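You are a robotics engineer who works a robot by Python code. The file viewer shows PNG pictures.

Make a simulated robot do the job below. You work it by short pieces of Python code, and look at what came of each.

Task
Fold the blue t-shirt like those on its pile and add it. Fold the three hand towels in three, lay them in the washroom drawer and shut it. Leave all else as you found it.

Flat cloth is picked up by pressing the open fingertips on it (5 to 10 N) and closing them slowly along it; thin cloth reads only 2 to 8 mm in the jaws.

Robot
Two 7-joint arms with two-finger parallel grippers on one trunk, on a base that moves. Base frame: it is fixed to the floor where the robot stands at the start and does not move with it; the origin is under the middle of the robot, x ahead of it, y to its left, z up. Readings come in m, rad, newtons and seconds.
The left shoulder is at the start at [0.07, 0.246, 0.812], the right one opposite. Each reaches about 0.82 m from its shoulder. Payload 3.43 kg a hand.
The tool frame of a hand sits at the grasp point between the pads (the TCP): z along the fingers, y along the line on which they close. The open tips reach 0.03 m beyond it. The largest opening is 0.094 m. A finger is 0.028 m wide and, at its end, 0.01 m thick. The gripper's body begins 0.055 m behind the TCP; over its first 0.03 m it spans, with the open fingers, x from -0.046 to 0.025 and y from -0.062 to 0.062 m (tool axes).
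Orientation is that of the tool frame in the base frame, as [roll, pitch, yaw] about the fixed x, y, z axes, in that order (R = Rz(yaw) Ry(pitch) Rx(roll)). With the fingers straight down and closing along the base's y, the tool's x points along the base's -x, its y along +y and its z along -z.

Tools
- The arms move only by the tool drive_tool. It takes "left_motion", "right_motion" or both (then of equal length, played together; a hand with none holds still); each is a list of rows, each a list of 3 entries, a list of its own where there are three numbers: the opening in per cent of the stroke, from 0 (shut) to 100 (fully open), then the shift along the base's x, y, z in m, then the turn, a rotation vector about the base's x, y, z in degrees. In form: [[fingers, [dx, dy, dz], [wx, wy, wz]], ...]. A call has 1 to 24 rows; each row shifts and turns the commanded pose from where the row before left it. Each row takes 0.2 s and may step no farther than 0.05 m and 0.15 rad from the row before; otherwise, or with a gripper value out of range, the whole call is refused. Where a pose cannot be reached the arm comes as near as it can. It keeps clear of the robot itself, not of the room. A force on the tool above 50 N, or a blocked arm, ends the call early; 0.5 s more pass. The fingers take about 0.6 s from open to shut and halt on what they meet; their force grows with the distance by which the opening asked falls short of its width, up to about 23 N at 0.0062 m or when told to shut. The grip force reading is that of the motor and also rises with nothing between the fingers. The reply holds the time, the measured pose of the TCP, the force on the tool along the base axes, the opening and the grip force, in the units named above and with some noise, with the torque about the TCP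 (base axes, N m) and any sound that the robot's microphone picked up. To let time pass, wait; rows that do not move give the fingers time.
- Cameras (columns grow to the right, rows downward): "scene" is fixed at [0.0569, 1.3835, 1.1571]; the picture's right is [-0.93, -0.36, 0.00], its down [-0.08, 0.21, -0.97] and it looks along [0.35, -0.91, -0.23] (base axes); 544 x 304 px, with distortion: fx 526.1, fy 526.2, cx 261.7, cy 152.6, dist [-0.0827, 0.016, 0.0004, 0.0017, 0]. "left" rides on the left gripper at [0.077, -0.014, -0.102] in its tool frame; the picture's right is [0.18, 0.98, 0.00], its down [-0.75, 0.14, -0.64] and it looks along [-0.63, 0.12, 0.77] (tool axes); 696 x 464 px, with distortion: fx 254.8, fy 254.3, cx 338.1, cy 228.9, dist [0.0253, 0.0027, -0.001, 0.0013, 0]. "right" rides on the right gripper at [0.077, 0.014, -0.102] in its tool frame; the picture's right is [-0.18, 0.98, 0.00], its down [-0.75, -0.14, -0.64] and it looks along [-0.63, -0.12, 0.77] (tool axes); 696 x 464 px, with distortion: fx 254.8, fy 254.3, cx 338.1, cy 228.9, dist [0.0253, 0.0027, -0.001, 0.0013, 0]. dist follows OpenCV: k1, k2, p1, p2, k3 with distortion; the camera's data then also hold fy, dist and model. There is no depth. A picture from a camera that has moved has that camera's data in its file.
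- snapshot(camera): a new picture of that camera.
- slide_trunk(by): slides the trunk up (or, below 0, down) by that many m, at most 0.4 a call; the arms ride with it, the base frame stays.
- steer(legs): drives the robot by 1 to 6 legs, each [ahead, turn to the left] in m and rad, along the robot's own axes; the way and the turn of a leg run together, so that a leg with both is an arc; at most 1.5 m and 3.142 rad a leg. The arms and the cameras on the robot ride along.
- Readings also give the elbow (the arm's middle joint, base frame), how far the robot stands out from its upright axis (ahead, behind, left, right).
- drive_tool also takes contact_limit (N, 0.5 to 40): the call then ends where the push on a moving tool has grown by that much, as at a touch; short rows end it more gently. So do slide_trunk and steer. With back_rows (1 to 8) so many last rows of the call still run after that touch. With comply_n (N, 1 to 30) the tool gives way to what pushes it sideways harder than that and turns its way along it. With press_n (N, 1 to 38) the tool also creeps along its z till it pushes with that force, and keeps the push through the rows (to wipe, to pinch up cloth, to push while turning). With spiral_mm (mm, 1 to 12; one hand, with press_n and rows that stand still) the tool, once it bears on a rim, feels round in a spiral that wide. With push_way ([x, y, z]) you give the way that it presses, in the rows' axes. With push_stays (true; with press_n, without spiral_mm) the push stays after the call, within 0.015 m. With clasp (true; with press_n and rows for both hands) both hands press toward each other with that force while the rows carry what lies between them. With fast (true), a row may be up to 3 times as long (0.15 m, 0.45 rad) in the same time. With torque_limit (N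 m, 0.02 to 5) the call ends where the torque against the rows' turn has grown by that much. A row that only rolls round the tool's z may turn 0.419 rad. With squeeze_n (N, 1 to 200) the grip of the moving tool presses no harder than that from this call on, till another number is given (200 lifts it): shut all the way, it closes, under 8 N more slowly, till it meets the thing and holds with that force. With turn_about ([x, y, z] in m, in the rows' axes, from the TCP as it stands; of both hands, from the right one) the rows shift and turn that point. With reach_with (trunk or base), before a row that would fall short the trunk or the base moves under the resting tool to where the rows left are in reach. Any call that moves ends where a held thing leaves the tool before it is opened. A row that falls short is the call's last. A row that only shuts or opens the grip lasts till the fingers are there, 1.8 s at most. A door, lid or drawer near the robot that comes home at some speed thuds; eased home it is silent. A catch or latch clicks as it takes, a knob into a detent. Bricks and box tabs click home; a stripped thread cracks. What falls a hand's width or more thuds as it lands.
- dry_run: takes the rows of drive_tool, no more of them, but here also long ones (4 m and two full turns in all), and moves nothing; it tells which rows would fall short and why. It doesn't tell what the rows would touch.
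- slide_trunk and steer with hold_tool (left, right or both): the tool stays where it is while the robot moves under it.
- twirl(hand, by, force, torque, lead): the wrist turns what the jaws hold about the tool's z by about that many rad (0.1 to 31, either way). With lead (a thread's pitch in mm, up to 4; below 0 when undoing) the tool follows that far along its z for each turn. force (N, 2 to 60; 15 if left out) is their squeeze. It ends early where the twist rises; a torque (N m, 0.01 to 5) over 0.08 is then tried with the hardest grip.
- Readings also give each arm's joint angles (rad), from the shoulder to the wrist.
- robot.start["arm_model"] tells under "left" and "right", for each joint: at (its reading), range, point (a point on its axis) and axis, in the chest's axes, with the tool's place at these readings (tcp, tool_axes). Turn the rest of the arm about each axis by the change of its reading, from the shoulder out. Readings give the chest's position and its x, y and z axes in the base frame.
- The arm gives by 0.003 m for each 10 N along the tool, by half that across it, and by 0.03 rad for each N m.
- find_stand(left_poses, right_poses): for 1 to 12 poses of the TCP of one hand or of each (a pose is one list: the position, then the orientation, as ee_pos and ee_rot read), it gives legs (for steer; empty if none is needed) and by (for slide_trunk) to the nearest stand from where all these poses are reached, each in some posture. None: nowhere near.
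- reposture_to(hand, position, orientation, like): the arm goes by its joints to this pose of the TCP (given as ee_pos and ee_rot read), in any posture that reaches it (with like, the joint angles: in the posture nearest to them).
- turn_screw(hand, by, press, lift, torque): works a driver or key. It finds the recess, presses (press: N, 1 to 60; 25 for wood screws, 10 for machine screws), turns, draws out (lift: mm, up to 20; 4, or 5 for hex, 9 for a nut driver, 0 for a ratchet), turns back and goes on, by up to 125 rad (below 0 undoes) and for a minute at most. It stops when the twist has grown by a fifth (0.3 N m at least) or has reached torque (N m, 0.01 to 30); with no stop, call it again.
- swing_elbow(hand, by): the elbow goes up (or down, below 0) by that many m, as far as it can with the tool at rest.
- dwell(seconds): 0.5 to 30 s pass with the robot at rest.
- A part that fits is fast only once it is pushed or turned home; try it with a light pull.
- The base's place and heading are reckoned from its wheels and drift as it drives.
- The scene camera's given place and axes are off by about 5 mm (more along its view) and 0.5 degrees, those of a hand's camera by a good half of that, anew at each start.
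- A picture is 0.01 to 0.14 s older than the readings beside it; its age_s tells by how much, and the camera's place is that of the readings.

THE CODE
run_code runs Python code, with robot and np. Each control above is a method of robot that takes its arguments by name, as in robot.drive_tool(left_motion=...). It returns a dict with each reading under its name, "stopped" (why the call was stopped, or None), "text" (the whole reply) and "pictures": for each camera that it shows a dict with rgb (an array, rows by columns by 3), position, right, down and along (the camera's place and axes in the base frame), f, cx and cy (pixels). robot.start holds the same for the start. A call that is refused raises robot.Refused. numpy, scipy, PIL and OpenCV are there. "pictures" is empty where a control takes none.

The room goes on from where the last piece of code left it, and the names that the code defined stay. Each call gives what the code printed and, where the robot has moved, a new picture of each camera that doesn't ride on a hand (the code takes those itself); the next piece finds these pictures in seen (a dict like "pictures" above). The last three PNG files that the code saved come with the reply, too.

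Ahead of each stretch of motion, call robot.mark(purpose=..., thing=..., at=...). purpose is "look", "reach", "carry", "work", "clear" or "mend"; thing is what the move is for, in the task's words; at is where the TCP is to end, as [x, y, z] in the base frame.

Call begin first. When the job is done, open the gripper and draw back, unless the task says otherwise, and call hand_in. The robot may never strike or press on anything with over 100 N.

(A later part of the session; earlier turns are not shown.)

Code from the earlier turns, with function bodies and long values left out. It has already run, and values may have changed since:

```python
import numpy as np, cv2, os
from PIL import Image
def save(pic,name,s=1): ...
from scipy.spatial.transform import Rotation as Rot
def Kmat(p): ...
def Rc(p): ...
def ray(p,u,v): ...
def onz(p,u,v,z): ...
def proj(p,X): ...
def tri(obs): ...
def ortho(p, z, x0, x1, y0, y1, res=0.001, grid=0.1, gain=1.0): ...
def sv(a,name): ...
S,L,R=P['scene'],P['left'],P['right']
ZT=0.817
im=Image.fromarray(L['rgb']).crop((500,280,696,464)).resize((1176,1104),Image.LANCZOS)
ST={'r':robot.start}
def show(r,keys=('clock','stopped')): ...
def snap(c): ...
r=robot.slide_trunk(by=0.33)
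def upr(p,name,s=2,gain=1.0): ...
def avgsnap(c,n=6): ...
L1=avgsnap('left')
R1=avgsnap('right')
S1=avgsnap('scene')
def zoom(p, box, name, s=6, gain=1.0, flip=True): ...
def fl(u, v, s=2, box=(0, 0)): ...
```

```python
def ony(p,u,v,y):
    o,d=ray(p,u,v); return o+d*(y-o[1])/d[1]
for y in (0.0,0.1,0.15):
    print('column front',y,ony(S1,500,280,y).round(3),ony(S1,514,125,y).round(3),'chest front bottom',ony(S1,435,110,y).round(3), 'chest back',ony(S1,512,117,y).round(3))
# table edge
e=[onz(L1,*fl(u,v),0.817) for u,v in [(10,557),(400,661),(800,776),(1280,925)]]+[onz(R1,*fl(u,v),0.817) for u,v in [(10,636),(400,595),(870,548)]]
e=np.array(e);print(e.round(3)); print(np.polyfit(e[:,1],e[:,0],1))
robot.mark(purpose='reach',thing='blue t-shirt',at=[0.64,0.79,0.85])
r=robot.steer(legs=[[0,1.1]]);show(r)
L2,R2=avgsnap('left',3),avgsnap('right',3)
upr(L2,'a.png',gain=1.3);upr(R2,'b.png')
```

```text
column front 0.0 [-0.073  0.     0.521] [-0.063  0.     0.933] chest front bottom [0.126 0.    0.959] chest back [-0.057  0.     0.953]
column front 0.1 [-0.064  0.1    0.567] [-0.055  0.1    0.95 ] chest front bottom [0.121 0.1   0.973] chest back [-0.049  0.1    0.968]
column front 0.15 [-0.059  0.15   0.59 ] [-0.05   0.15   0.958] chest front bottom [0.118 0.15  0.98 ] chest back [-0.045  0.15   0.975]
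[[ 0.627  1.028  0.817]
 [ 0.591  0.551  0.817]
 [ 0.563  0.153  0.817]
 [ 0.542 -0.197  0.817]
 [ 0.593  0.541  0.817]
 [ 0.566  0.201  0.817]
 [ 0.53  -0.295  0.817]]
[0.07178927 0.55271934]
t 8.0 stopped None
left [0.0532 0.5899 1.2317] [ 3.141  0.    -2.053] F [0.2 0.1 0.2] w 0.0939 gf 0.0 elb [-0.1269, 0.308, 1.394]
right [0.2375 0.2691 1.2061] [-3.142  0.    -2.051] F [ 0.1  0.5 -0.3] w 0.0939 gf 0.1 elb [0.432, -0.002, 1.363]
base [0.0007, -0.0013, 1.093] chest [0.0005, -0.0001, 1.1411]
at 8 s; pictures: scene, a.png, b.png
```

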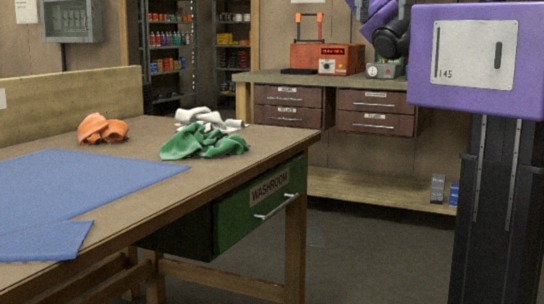

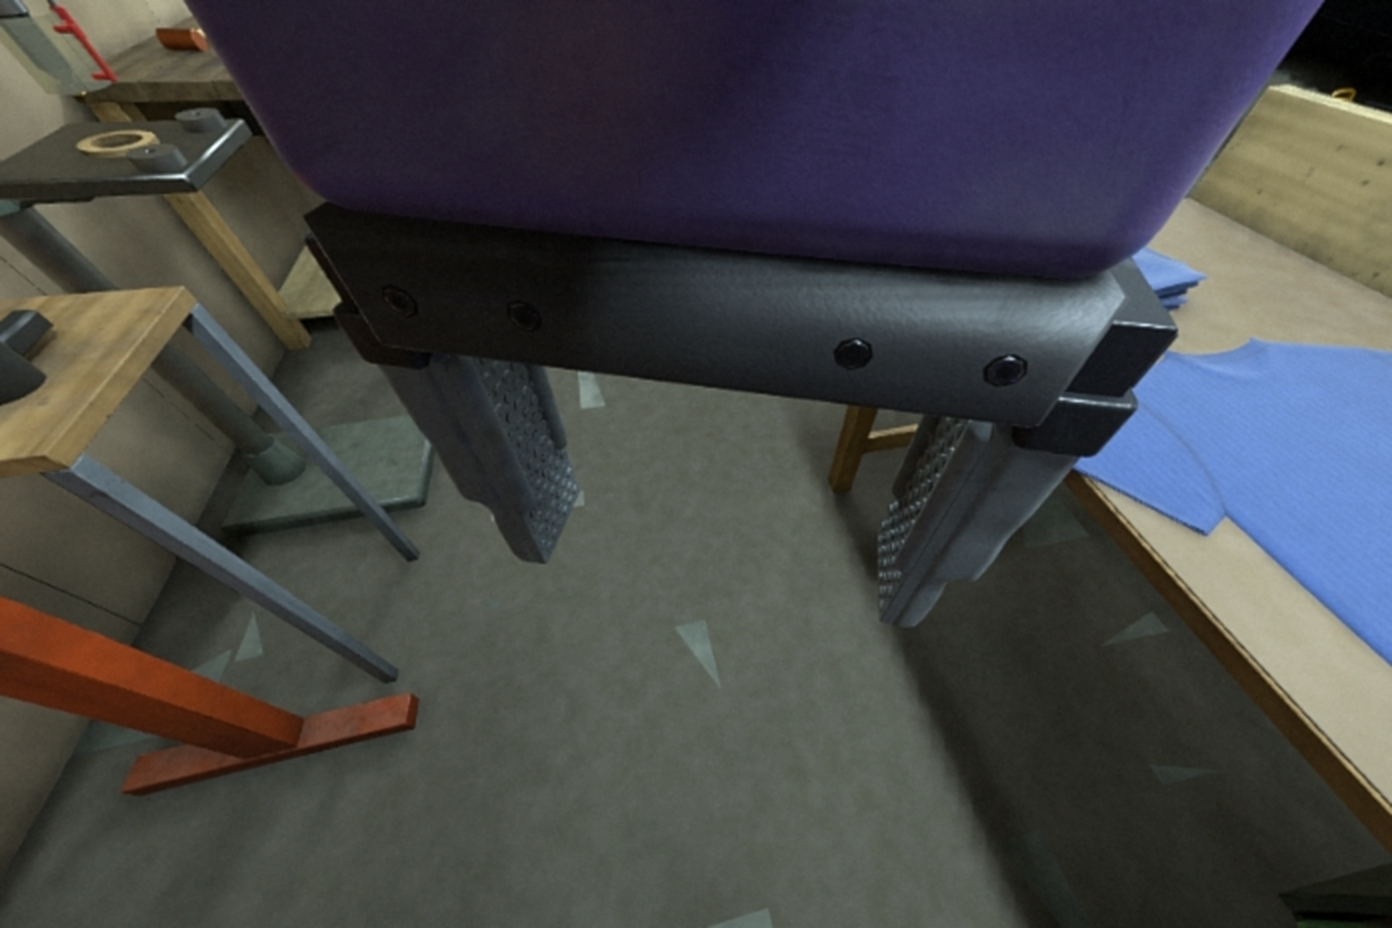

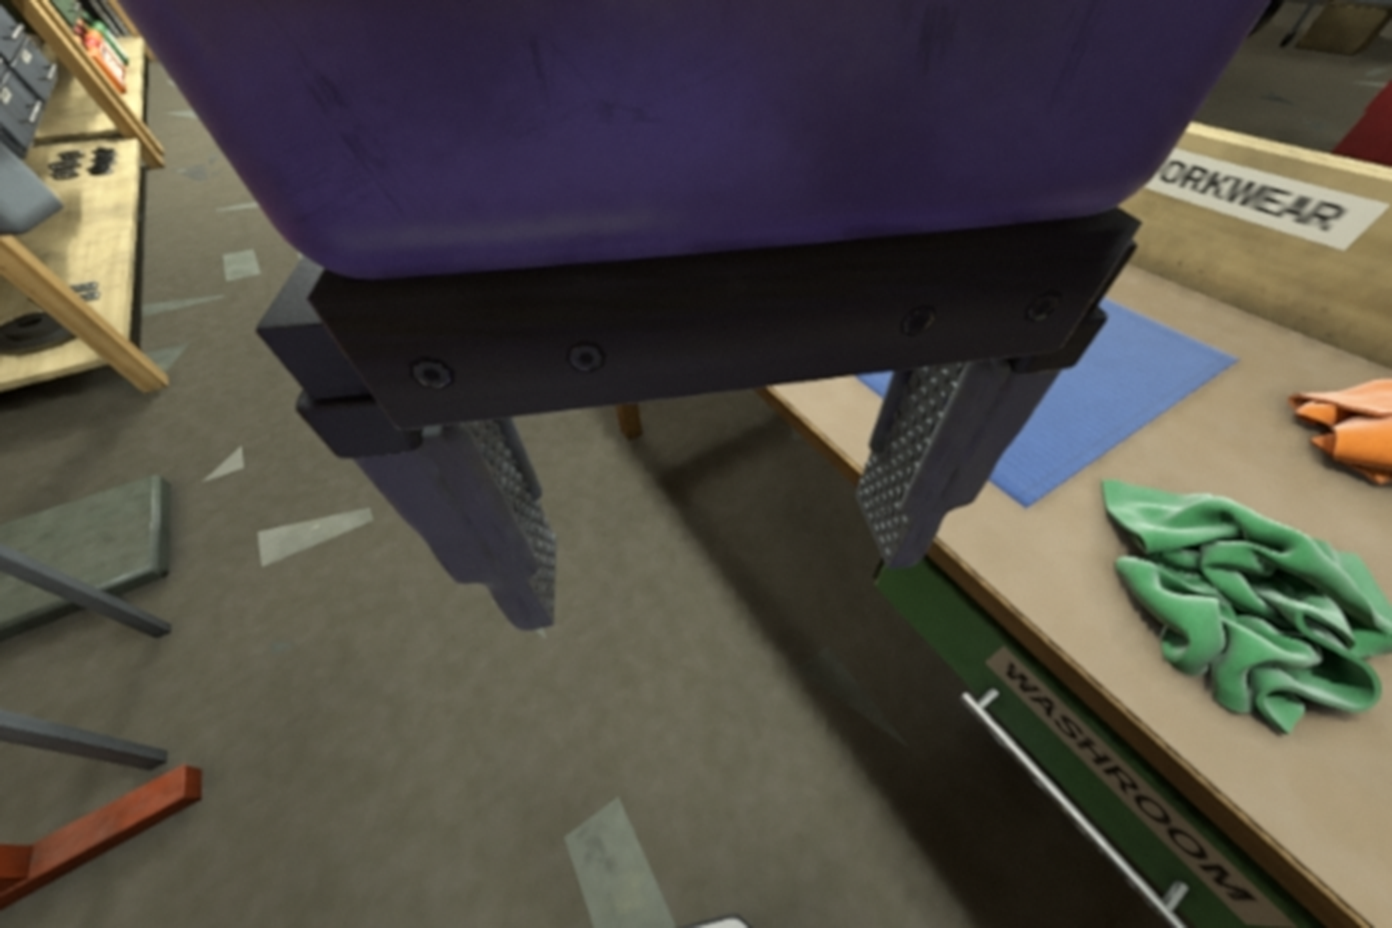

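```python
for nm,(u,v) in dict(orange=(417,712),stool1=(393,680),stool2=(413,558),drill=(428,503),leg=(838,490)).items(): print(nm,onz(L2,*fl(u,v),0).round(2))
r=robot.steer(legs=[[0.59,0]]);show(r)
L3,R3=avgsnap('left',4),avgsnap('right',4)
r=robot.steer(legs=[[0,-1.093-0.072]]);show(r)
L4,R4=avgsnap('left',4),avgsnap('right',4)
upr(L3,'a.png',gain=1.3);upr(L4,'b.png',gain=1.3);upr(R4,'c.png')
```

```text
orange [-0.55  1.06  0.  ]
stool1 [-0.61  1.16  0.  ]
stool2 [-0.59  1.51  0.  ]
drill [-0.56  1.71  0.  ]
leg [0.72 1.38 0.  ]
t 11.5 stopped None
left [0.323  1.1188 1.2327] [-3.142e+00  2.000e-03 -2.049e+00] F [ 0.6  0.1 -0.2] w 0.0939 gf 0.0 elb [0.145, 0.8371, 1.394]
right [0.508  0.7985 1.2068] [-3.140e+00  2.000e-03 -2.047e+00] F [ 0.1  0.4 -0.3] w 0.0939 gf 0.1 elb [0.705, 0.53, 1.363]
base [0.2699, 0.531, 1.09] chest [0.2719, 0.5289, 1.1411]
t 15.0 stopped None
left [0.8327 0.7239 1.2314] [-3.142  0.     3.082] F [ 0.1 -0.5  0.2] w 0.0939 gf 0.1 elb [0.501, 0.772, 1.394]
right [0.6156 0.4244 1.2059] [-3.14   0.     3.084] F [ 0.7 -0.3  0.2] w 0.0939 gf 0.1 elb [0.448, 0.135, 1.363]
base [0.2738, 0.529, -0.06] chest [0.2728, 0.5307, 1.1411]
at 15 s; pictures: scene, a.png, b.png, c.png
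```

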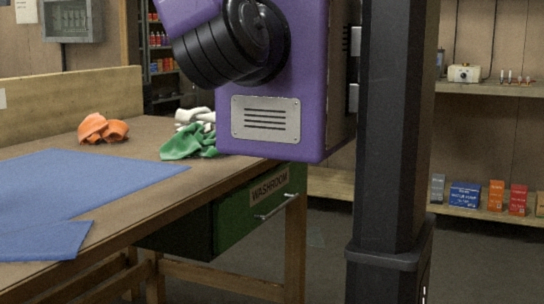

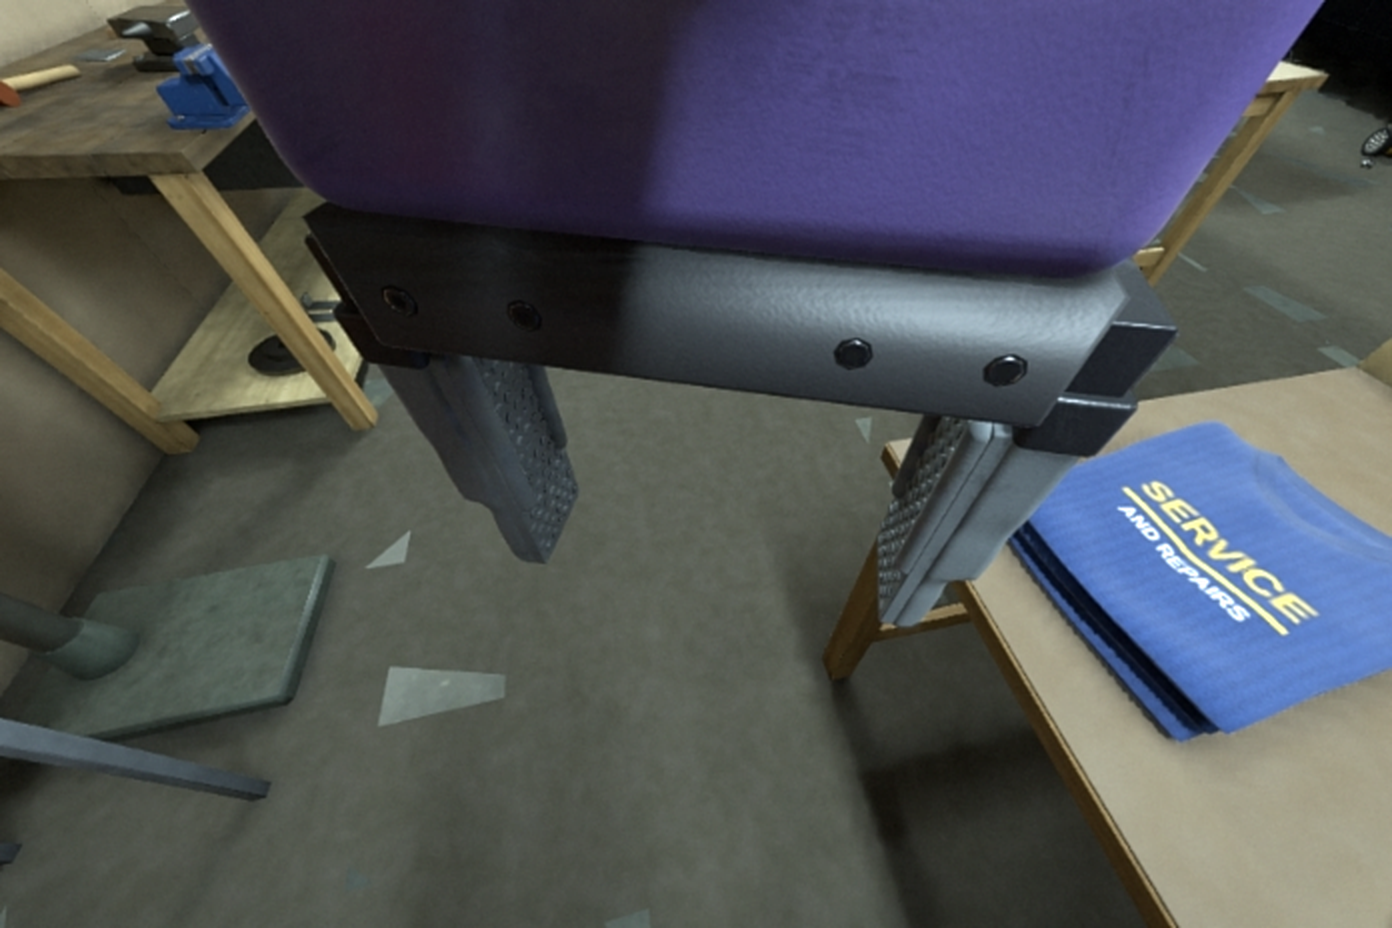

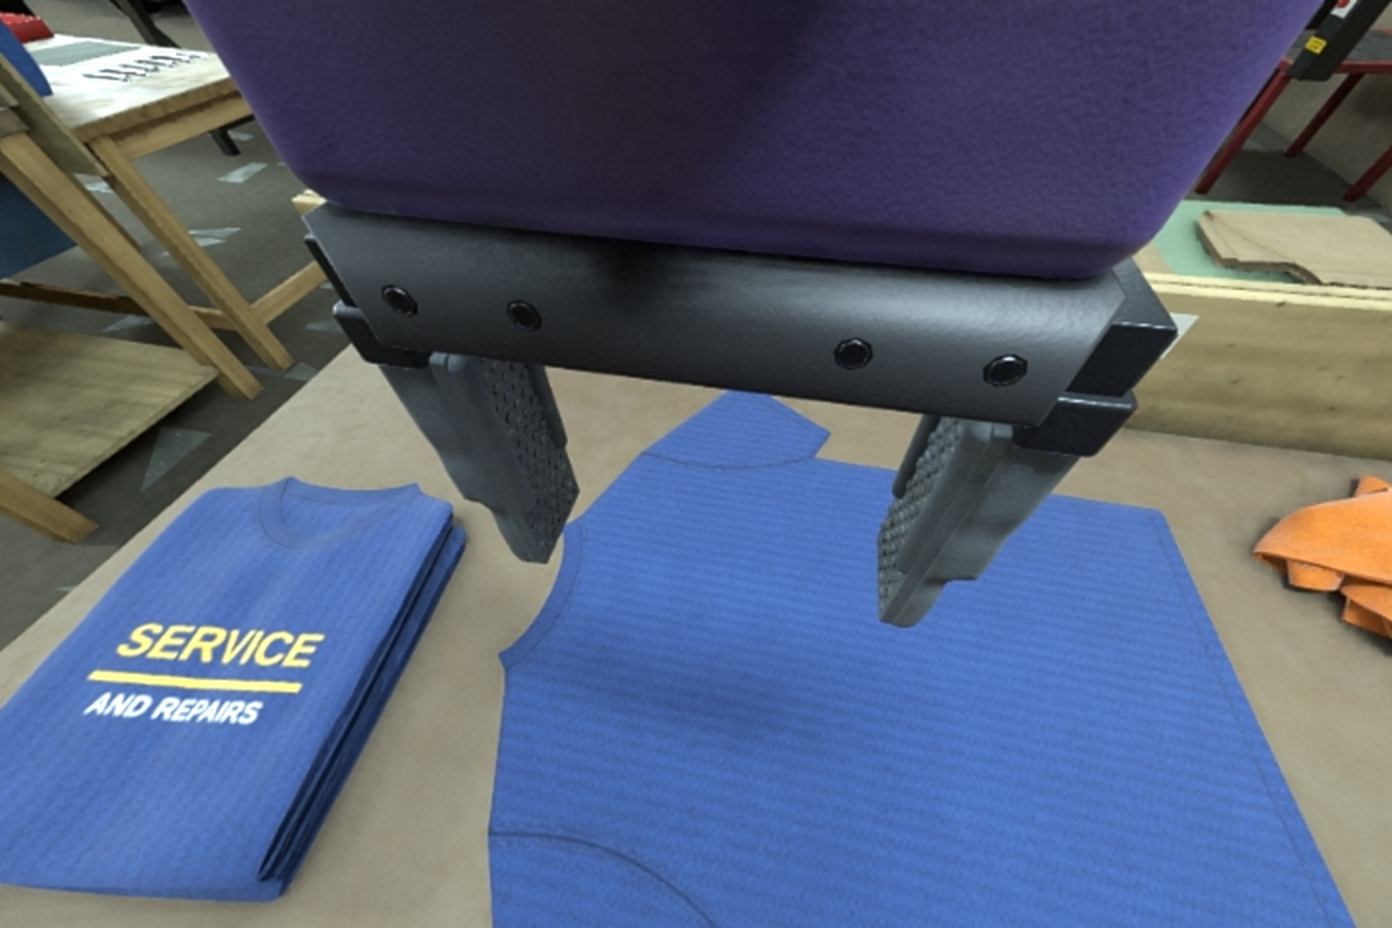

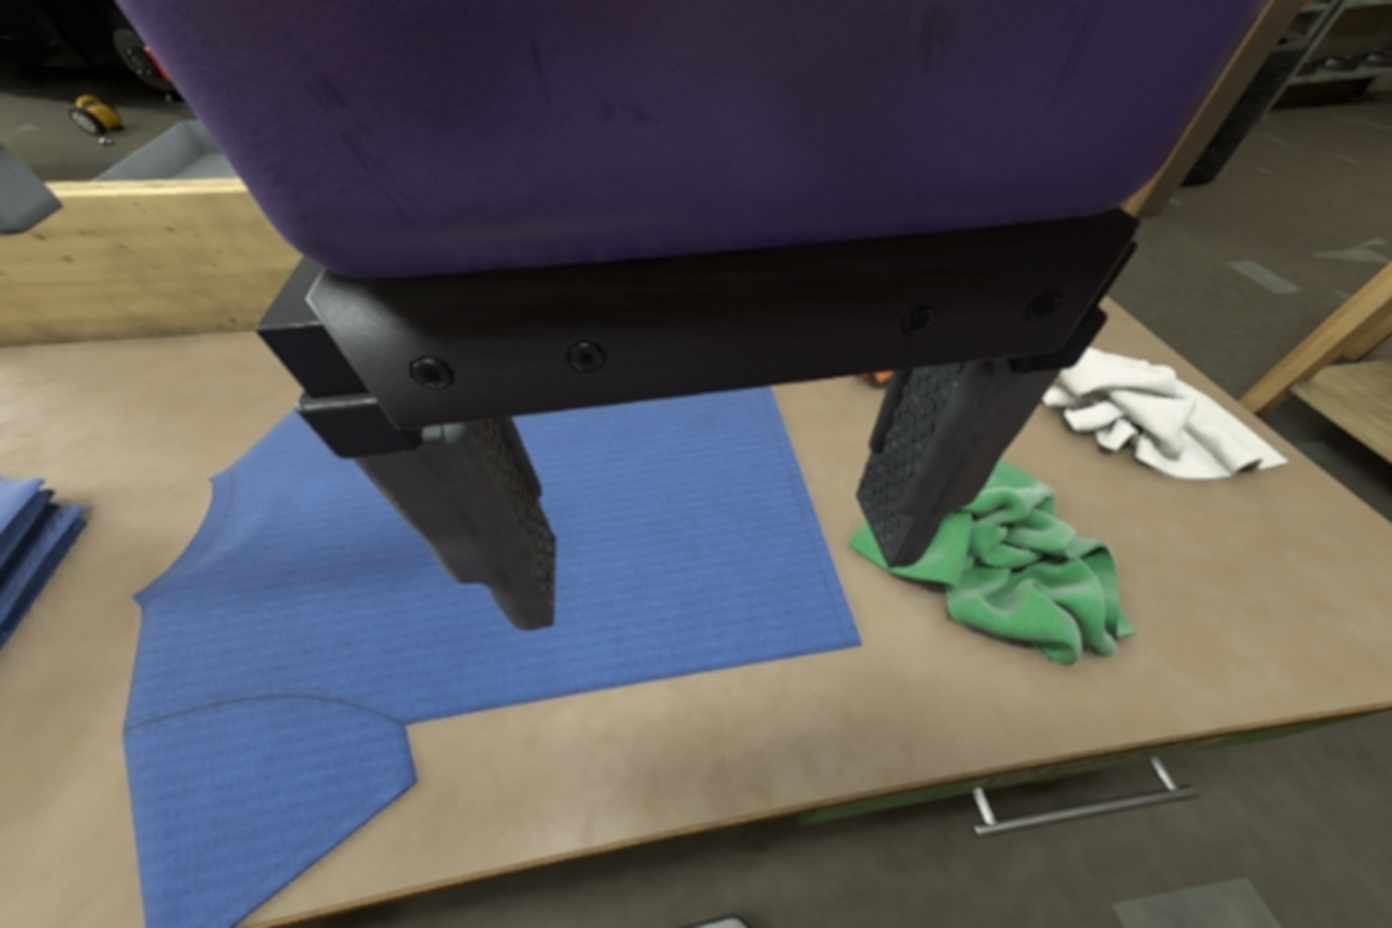

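```python
print('neck near',tri([(L4,*fl(499,655)),(R4,*fl(134,597))]))
print('shoulder near',tri([(L4,*fl(488,834)),(R4,*fl(123,731))]))
print('neck far',tri([(L4,*fl(566,524)),(R4,*fl(210,478))]))
print('pile far-right corner top',tri([(L4,*fl(451,504)),(R4,*fl(43,479))]))
print('S of print',tri([(L4,*fl(91,674)),(L3,*fl(1124,488))]))
print('bar right',tri([(L4,*fl(300,688)),(L3,*fl(1286,633))]))
print('pile near right top',tri([(L4,*fl(258,880)),(L3,*fl(1227,735))]))
print('pile near right bottom',tri([(L4,*fl(277,900)),(L3,*fl(1180,741))]))
print('collar left',tri([(L4,*fl(291,477)),(L3,*fl(1280,458))]))
sv(ortho(L4,0.821,0.6,1.45,0.1,1.45,0.001),'a.png')
sv(ortho(L4,0.865,0.65,1.15,0.95,1.45,0.0005,0.05,1.3),'b.png')
zoom(L4,(90,230,260,464),'c.png',5,1.7)
```

```text
neck near (array([0.9146, 0.9513, 0.8145]), [0.0015, 0.0015])
shoulder near (array([0.7746, 0.9002, 0.8173]), [0.0015, 0.0015])
neck far (array([1.0733, 0.9365, 0.814 ]), [0.0018, 0.0018])
pile far-right corner top (array([1.0566, 1.0502, 0.8626]), [0.0017, 0.0017])
S of print (array([0.8421, 1.2516, 0.8778]), [0.0006, 0.0006])
bar right (array([0.8494, 1.0781, 0.8754]), [0.0002, 0.0002])
pile near right top (array([0.7307, 1.0277, 0.8682]), [0.0008, 0.0008])
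pile near right bottom (array([0.7206, 1.0323, 0.8315]), [0.0006, 0.0006])
collar left (array([1.0662, 1.2441, 0.8654]), [0.0021, 0.0021])
at 15 s; pictures: a.png, b.png, c.png
```

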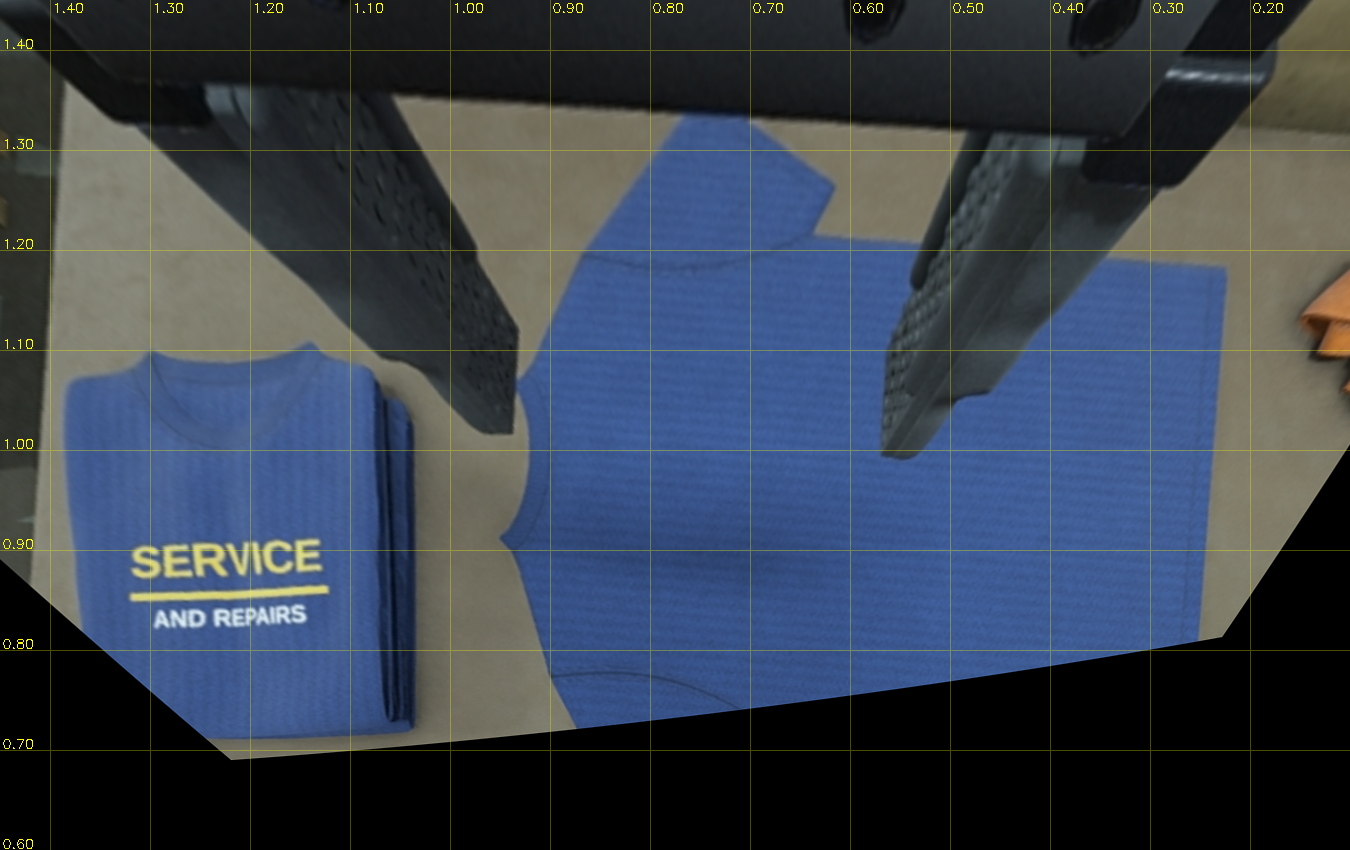

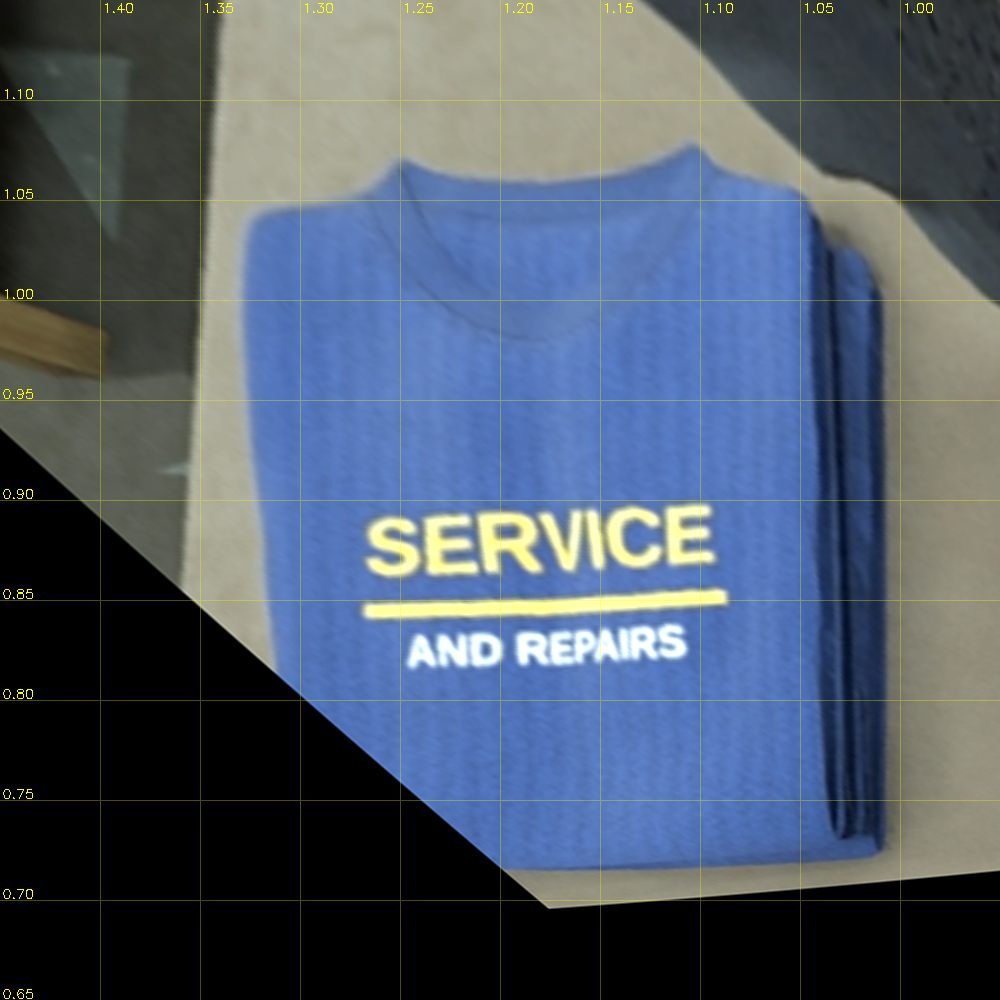

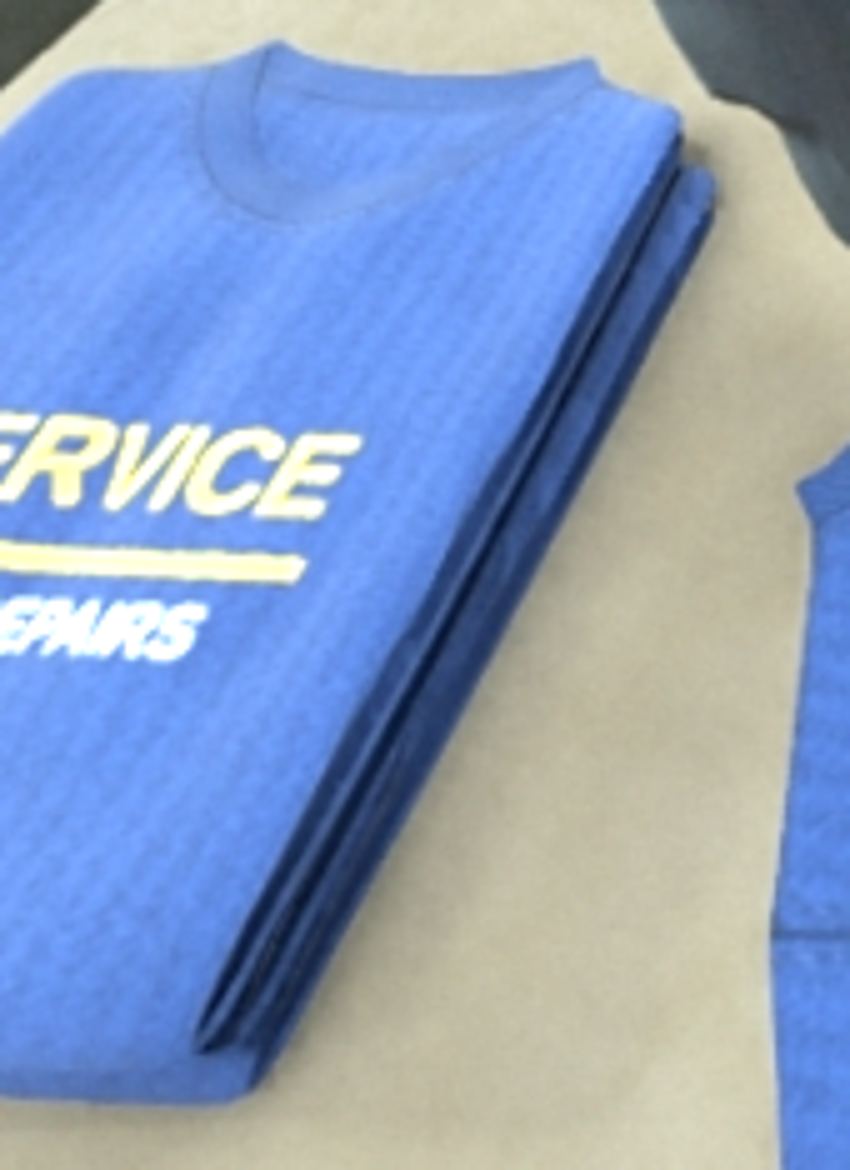

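```python
ZC=0.818
pts=dict(hemN=onz(R4,*fl(861,645),ZC),pitN=onz(R4,*fl(405,725),ZC),cuffN=onz(R4,*fl(416,781),ZC),shN=onz(R4,*fl(123,731),ZC),neckN=onz(L4,*fl(499,655),ZC),neckN_R=onz(R4,*fl(134,597),ZC),
 neckF=onz(R4,*fl(210,478),ZC),hemF=onz(L4,*fl(1162,512),ZC),pitF=onz(L4,*fl(816,457),ZC),cuffF=onz(L4,*fl(831,434),ZC),shF=onz(L4,*fl(644,452),ZC),tipN=onz(L1,*fl(166,617),ZC),tipF=onz(R1,*fl(163,255),ZC))
TH=-0.072
eu=np.array([np.cos(TH),np.sin(TH),0]);ev=np.array([-np.sin(TH),np.cos(TH),0]);ez=np.array([0,0,1.])
O=np.array([0.5527+0.0718*0.274,0.274,0])
def W(u,v,z=0): return O+u*eu+v*ev+z*ez
def UV(X): X=np.array(X,float); d=X[:2]-O[:2]; return np.array([d@eu[:2],d@ev[:2]]+([X[2]] if len(X)>2 else []))
for k,v in pts.items(): print(k,v.round(3),UV(v).round(3))
print('base',UV(r['robot x, y, heading'][:2]))
R0=np.diag([-1.,1,-1])
def ori(pitch=0,yaw=0,roll=0):
    # pitch: fingers lean forward (deg); yaw: from table frame; roll: fingers lean to the left
    return Rot.from_euler('z',TH+np.radians(yaw)).as_matrix()@Rot.from_euler('y',-np.radians(pitch)).as_matrix()@Rot.from_euler('x',np.radians(roll)).as_matrix()@R0
def cur(h):
    r=ST['r']; return np.array(r[h+'_ee_pos']),Rot.from_euler('xyz',r[h+'_ee_rot']).as_matrix()
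GR={'left':100.,'right':100.}
def rows_from(h,poses):
    p,Rm=cur(h);rows=[]
    for (q,Q,g) in poses:
        rows.append([float(np.clip(g,0,100)),[float(x) for x in (np.array(q)-p)],[float(x) for x in np.degrees(Rot.from_matrix(Q@Rm.T).as_rotvec())]]);p=np.array(q);Rm=Q
    return rows
def dry(L=None,R=None):
    kw={}
    if L: kw['left_motion']=rows_from('left',L)
    if R: kw['right_motion']=rows_from('right',R)
    try:
        d=robot.dry_run(**kw); return d['text']
    except robot.Refused as e: return 'REFUSED '+str(e)
print(dry([(W(0.02,0.52,0.90),ori(20),55),(W(0.02,0.52,0.845),ori(20),55),(W(0.1,0.52,0.97),ori(10),0),(W(0.227,0.52,1.02),ori(0),0)],
          [(W(0.13,0.04,0.90),ori(20),55),(W(0.13,0.04,0.845),ori(20),55),(W(0.17,0.04,0.9),ori(10),0),(W(0.227,0.04,0.93),ori(0),0)]))
```

```text
hemN [0.686 0.261 0.818] [ 0.115 -0.005  0.818]
pitN [0.719 0.675 0.818] [0.117 0.41  0.818]
cuffN [0.672 0.66  0.818] [0.072 0.392 0.818]
shN [0.775 0.898 0.818] [0.157 0.637 0.818]
neckN [0.912 0.951 0.818] [0.29  0.699 0.818]
neckN_R [0.913 0.947 0.818] [0.291 0.695 0.818]
neckF [1.067 0.933 0.818] [0.446 0.693 0.818]
hemF [1.182 0.22  0.818] [ 0.612 -0.01   0.818]
pitF [1.219 0.635 0.818] [0.619 0.406 0.818]
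cuffF [1.265 0.614 0.818] [0.666 0.389 0.818]
shF [1.199 0.866 0.818] [0.582 0.635 0.818]
tipN [0.593 0.808 0.818] [-0.018  0.534  0.818]
tipF [1.357 0.747 0.818] [0.749 0.528 0.818]
base [-0.31614377  0.23286062]
left hand would fall short: row 1, 2 (row 1: joint 1, 4 at its end (1 is at the shoulder); short by 0.067 m and 0.07 rad; another posture of the arm reaches the last pose; with reach_with the robot looks for a place from which the rows are in reach)
at 15 s; pictures: scene
```

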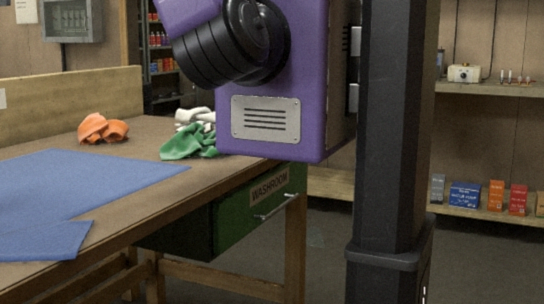

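```python
AM=robot.start['arm_model']
def fk(h,q):
    m=AM[h];Rm=np.eye(3);t=np.zeros(3);P_=[];A_=[]
    for i in range(7):
        a=np.array(m['axis'][i]);a=a/np.linalg.norm(a);p=np.array(m['point'][i])
        P_.append(Rm@p+t);A_.append(Rm@a)
        Ri=Rot.from_rotvec(a*(q[i]-m['at'][i])).as_matrix()
        t=Rm@(p-Ri@p)+t;Rm=Rm@Ri
    T=np.array(m['tool_axes']).T
    return Rm@np.array(m['tcp'])+t,Rm@T,np.array(P_),np.array(A_)
for q4 in (0.035,0.2,0.4,1,2,2.3,2.51):
    q=list(AM['left']['at']);q[3]=q4;_,_,P_,_=fk('left',q);print(q4,np.linalg.norm(P_[5]-P_[1]).round(3))
def wristd(h,p,Rm,base=None,cz=None):
    r=ST['r'];b=r['robot x, y, heading'] if base is None else base;cz=r['chest position'][2] if cz is None else cz
    c,s=np.cos(b[2]),np.sin(b[2]);sy=0.2463 if h=='left' else -0.2463
    sh=np.array([b[0]+0.07*c-sy*s,b[1]+0.07*s+sy*c,cz]);return round(float(np.linalg.norm(np.array(p)-0.19*Rm[:,2]-sh)),3)
for pit in (0,5,10,15):
    print(pit,dry([(W(0.12,0.52,1.05),ori(0),55),(W(0.022,0.52,0.88),ori(pit),55),(W(0.022,0.52,0.845),ori(pit),55),(W(0.1,0.52,0.97),ori(0),0),(W(0.227,0.52,1.02),ori(-10),0)]),wristd('left',W(0.022,0.52,0.88),ori(pit)))
```

```text
0.035 0.625
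0.2 0.627
0.4 0.623
1 0.576
2 0.389
2.3 0.312
2.51 0.254
0 every row is in reach 0.283
5 every row is in reach 0.267
10 every row is in reach 0.253
15 left hand would fall short: row 2 (row 2: joint 4 at its end (1 is at the shoulder); short by 0.025 m and 0.035 rad; another posture of the arm reaches the last pose; with reach_with the robot looks for a place from which the rows are in reach) 0.238
at 15 s; pictures: scene
```

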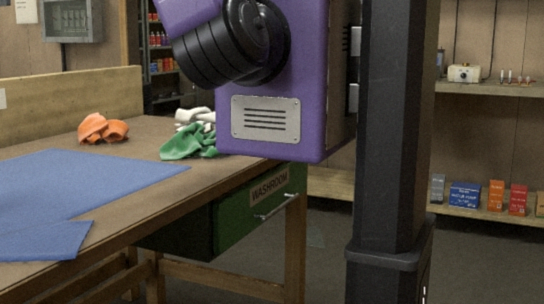

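```python
from scipy.interpolate import PchipInterpolator
from scipy.spatial.transform import Slerp
def plan(L=None,R=None,step=0.04,rstep=0.12,minrows=1):
    H={h:w for h,w in (('left',L),('right',R)) if w}
    n=len(next(iter(H.values())));K={}
    for h,w in H.items():
        assert len(w)==n
        p,Rm=cur(h);ks=[(p,Rm,GR[h])]
        for x in w:
            q=ks[-1][0] if x[0] is None else np.array(x[0],float)
            Q=ks[-1][1] if (len(x)<2 or x[1] is None) else x[1]
            g=ks[-1][2] if (len(x)<3 or x[2] is None) else x[2]
            ks.append((q,Q,g))
        K[h]=ks
    steps=step if hasattr(step,'__len__') else [step]*n
    T=[0]
    for i in range(n):
        d=1e-3
        for ks in K.values():
            d=max(d,np.linalg.norm(ks[i+1][0]-ks[i][0])/steps[i],Rot.from_matrix(ks[i+1][1]@ks[i][1].T).magnitude()/rstep,abs(ks[i+1][2]-ks[i][2])/30)
        T.append(T[-1]+d)
    T=np.array(T);N=max(minrows,int(np.ceil(T[-1]-1e-6)))
    while True:
        ts=np.linspace(0,T[-1],N+1)[1:];ts[-1]=T[-1];out={};ok=True
        for h,ks in K.items():
            Pp=PchipInterpolator(T,np.array([k[0] for k in ks]))(ts)
            Rs=Slerp(T,Rot.from_matrix(np.array([k[1] for k in ks])))(ts).as_matrix()
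            G=np.interp(ts,T,[k[2] for k in ks])
            out[h]=rows_from(h,list(zip(Pp,Rs,G)))
            if max(np.linalg.norm(x[1]) for x in out[h])>0.0495 or max(np.linalg.norm(x[2]) for x in out[h])>8.5: ok=False
        if ok: return out
        N+=1
def coarse(rows,m=24):
    k=int(np.ceil(len(rows)/m));o=[]
    for i in range(0,len(rows),k):
        c=rows[i:i+k];Rr=Rot.identity()
        for x in c: Rr=Rot.from_rotvec(np.radians(x[2]))*Rr
        o.append([c[-1][0],[float(a) for a in np.sum([x[1] for x in c],0)],[float(a) for a in np.degrees(Rr.as_rotvec())]])
    return o
def check(L=None,R=None,**k):
    pl=plan(L,R,**k)
    try: t=robot.dry_run(**{h+'_motion':coarse(v) for h,v in pl.items()})['text']
    except robot.Refused as e: t='REFUSED '+str(e)
    return t
def drive(pl,quiet=False,**kw):
    N=len(next(iter(pl.values())));nc=int(np.ceil(N/24));k=int(np.ceil(N/nc))
    for i in range(0,N,k):
        r=robot.drive_tool(**{h+'_motion':v[i:i+k] for h,v in pl.items()},**kw);ST['r']=r
        for h,v in pl.items(): GR[h]=v[i:i+k][-1][0]
        extra=[l for l in r['text'].split('\n') if not l.startswith(('left_','right_','clock','trunk travel','robot x','stands out','chest '))]
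        if extra: print('NOTE',extra)
        if r['stopped']: break
    if not quiet: st()
    return r
def st():
    r=ST['r'];print('t',r['clock'],'stopped',r.get('stopped'))
    for h in ('left','right'):
        p,Rm=cur(h);print(' ',h,'uv',UV(p).round(4),'z-axis',np.round([Rm[:,2]@eu,Rm[:,2]@ev,Rm[2,2]],2),'F',np.round(r[h+'_ft_force'],1),'w',r[h+'_gripper_width'],'gf',r[h+'_gripper_force'],'elb',UV(r[h+'_elbow']).round(2),'q',np.round(r[h+'_joint angles'],2))
    b=r['robot x, y, heading'];print('  base uv',UV(b[:2]).round(3),'h',round(np.degrees(b[2]-TH),1),'cz',r['chest position'][2])
def move(L=None,R=None,step=0.04,rstep=0.12,minrows=1,force=False,quiet=False,**kw):
    if not force:
        t=check(L,R,step=step,rstep=rstep,minrows=minrows)
        if not t.startswith('every row is in reach'): raise RuntimeError(t)
    return drive(plan(L,R,step,rstep,minrows),quiet=quiet,**kw)
def tcp_for(tip,Rm): return np.array(tip)-0.03*Rm[:,2]
RL,RR=ori(5),ori(15)
tL=W(0.026,0.517,0.818);tR=W(0.135,0.035,0.818)
robot.mark(purpose='reach',thing='blue t-shirt: near sleeve and hem corner',at=list(tcp_for(tL,RL)))
r=move([(W(0.10,0.51,1.0),ori(0),65),(tcp_for(tL,RL)+0.03*ez,RL,54)],[(W(0.10,0.06,1.0),ori(8),65),(tcp_for(tR,RR)+0.03*ez,RR,54)])
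L5,R5=avgsnap('left',2),avgsnap('right',2)
def mark_pts(p,X,col=(255,0,0)):
    q=dict(p);a=p['rgb'].copy()
    for u,v in proj(p,X): cv2.drawMarker(a,(int(round(u)),int(round(v))),col,cv2.MARKER_CROSS,7,1)
    q['rgb']=a;return q
upr(mark_pts(L5,[tL,pts['tipN'],pts['cuffN']]),'a.png',gain=1.3);upr(mark_pts(R5,[tR,pts['hemN']]),'b.png')
```

```text
NOTE ["left joints allow a turn about the tool's z of: [4.363, -3.665]", "right joints allow a turn about the tool's z of: [1.396, -4.538]"]
t 17.8 stopped None
  left uv [0.0229 0.5164 0.8783] z-axis [ 0.09 -0.   -1.  ] F [-0.4 -0.2 -0.4] w 0.0509 gf 0.2 elb [-0.1   0.52  1.39] q [ 2.69  0.1  -0.1   2.46 -0.18 -0.16  0.11]
  right uv [0.1271 0.0345 0.8766] z-axis [ 0.26  0.   -0.97] F [-0.8  1.  -0.7] w 0.0509 gf 0.1 elb [-0.07 -0.23  1.2 ] q [ 2.    0.96  0.85  2.21 -1.52 -1.24  1.64]
  base uv [-0.316  0.233] h 0.7 cz 1.1412
at 18 s; pictures: scene, a.png, b.png
```

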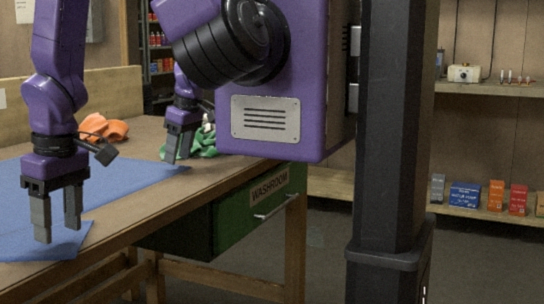

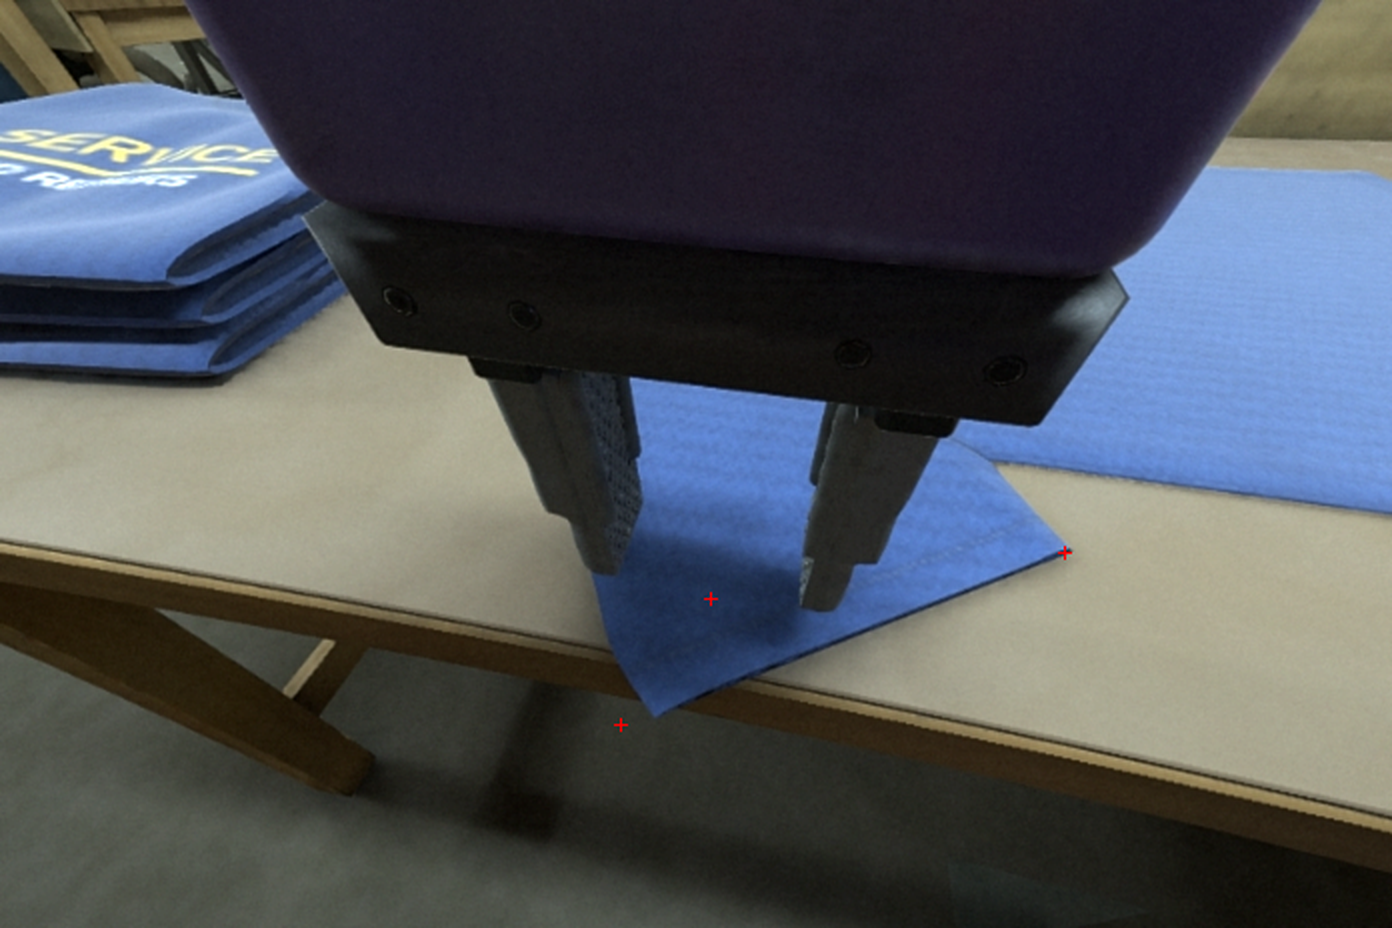

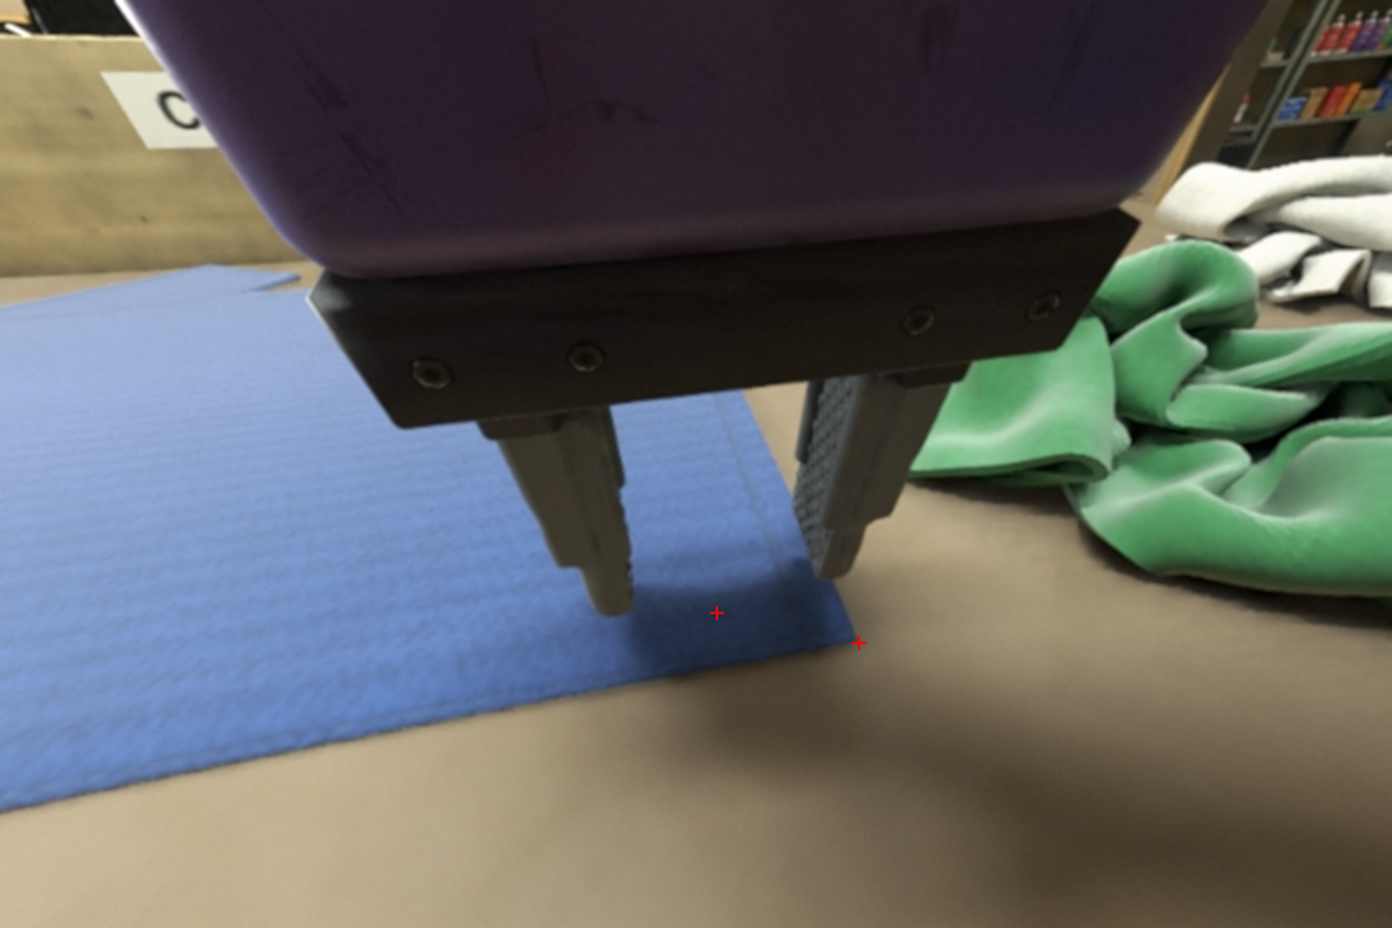

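```python
tL=W(0.027,0.512,0.818);tR=W(0.134,0.032,0.818)
r=move([(tcp_for(tL,RL)+0.008*ez,RL,54)],[(tcp_for(tR,RR)+0.010*ez,RR,54)],step=0.012)
z=[0,0,0]
r=drive({'left':[[54,z,z]]*6,'right':[[54,z,z]]*6},press_n=7,push_way=[0,0,-1],push_stays=True)
print(r['left_moment'],r['right_moment'])
```

```text
NOTE ["left joints allow a turn about the tool's z of: [4.363, -4.189]", "right joints allow a turn about the tool's z of: [1.222, -4.538]"]
t 18.7 stopped None
  left uv [0.0245 0.5127 0.8554] z-axis [ 0.09  0.   -1.  ] F [-0.3 -0.2 -0.3] w 0.0509 gf 0.1 elb [-0.07  0.51  1.37] q [ 2.59  0.09 -0.09  2.43 -0.19 -0.08  0.09]
  right uv [0.1269 0.0322 0.8572] z-axis [ 0.26  0.   -0.96] F [-0.1  0.8 -0.5] w 0.0509 gf 0.0 elb [-0.06 -0.23  1.19] q [ 1.96  0.96  0.83  2.2  -1.6  -1.2   1.66]
  base uv [-0.316  0.233] h 0.7 cz 1.1412
NOTE ["left joints allow a turn about the tool's z of: [4.363, -4.363]", "right joints allow a turn about the tool's z of: [1.222, -4.538]"]
t 20.0 stopped None
  left uv [0.0239 0.5126 0.8532] z-axis [ 0.09 -0.01 -1.  ] F [1.9 0.9 6.8] w 0.0509 gf 0.2 elb [-0.07  0.51  1.37] q [ 2.57  0.09 -0.09  2.42 -0.19 -0.07  0.09]
  right uv [0.1267 0.0324 0.8542] z-axis [ 0.27 -0.   -0.96] F [ 0.1 -0.1  7.5] w 0.0509 gf 0.5 elb [-0.06 -0.23  1.19] q [ 1.96  0.95  0.82  2.19 -1.61 -1.19  1.66]
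  base uv [-0.316  0.233] h 0.7 cz 1.1412
[-0.09, 0.13, 0.0] [-0.22, -0.03, 0.0]
at 20 s; pictures: scene
```

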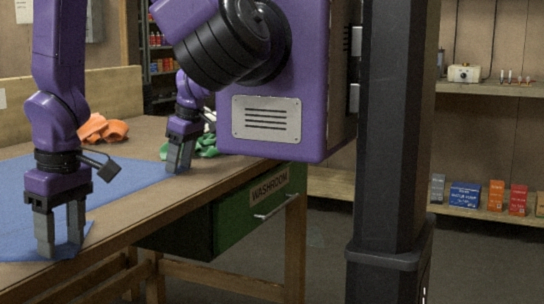

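```python
robot.mark(purpose='work',thing='blue t-shirt: fold the near side in',at=list(W(0.44,0.512,0.86)))
seq=[47,40,33,26,19,12,5,0,0]
r=drive({'left':[[g,z,z] for g in seq],'right':[[g,z,z] for g in seq]},press_n=7,push_way=[0,0,-1])
L6,R6=avgsnap('left',2),avgsnap('right',2)
upr(L6,'a.png',gain=1.3);upr(R6,'b.png')
```

```text
NOTE ["left joints allow a turn about the tool's z of: [4.363, -4.363]", "right joints allow a turn about the tool's z of: [1.222, -4.538]"]
t 23.8 stopped None
  left uv [0.0236 0.512  0.8532] z-axis [ 0.09 -0.   -1.  ] F [ 0.8 -0.7  7.8] w 0.0042 gf 22.8 elb [-0.07  0.51  1.37] q [ 2.57  0.09 -0.08  2.42 -0.19 -0.07  0.09]
  right uv [0.1261 0.033  0.8542] z-axis [ 0.27 -0.   -0.96] F [0.2 1.8 7.5] w 0.0046 gf 23.5 elb [-0.06 -0.23  1.19] q [ 1.96  0.94  0.82  2.19 -1.61 -1.18  1.66]
  base uv [-0.316  0.233] h 0.7 cz 1.1413
at 24 s; pictures: scene, a.png, b.png
```

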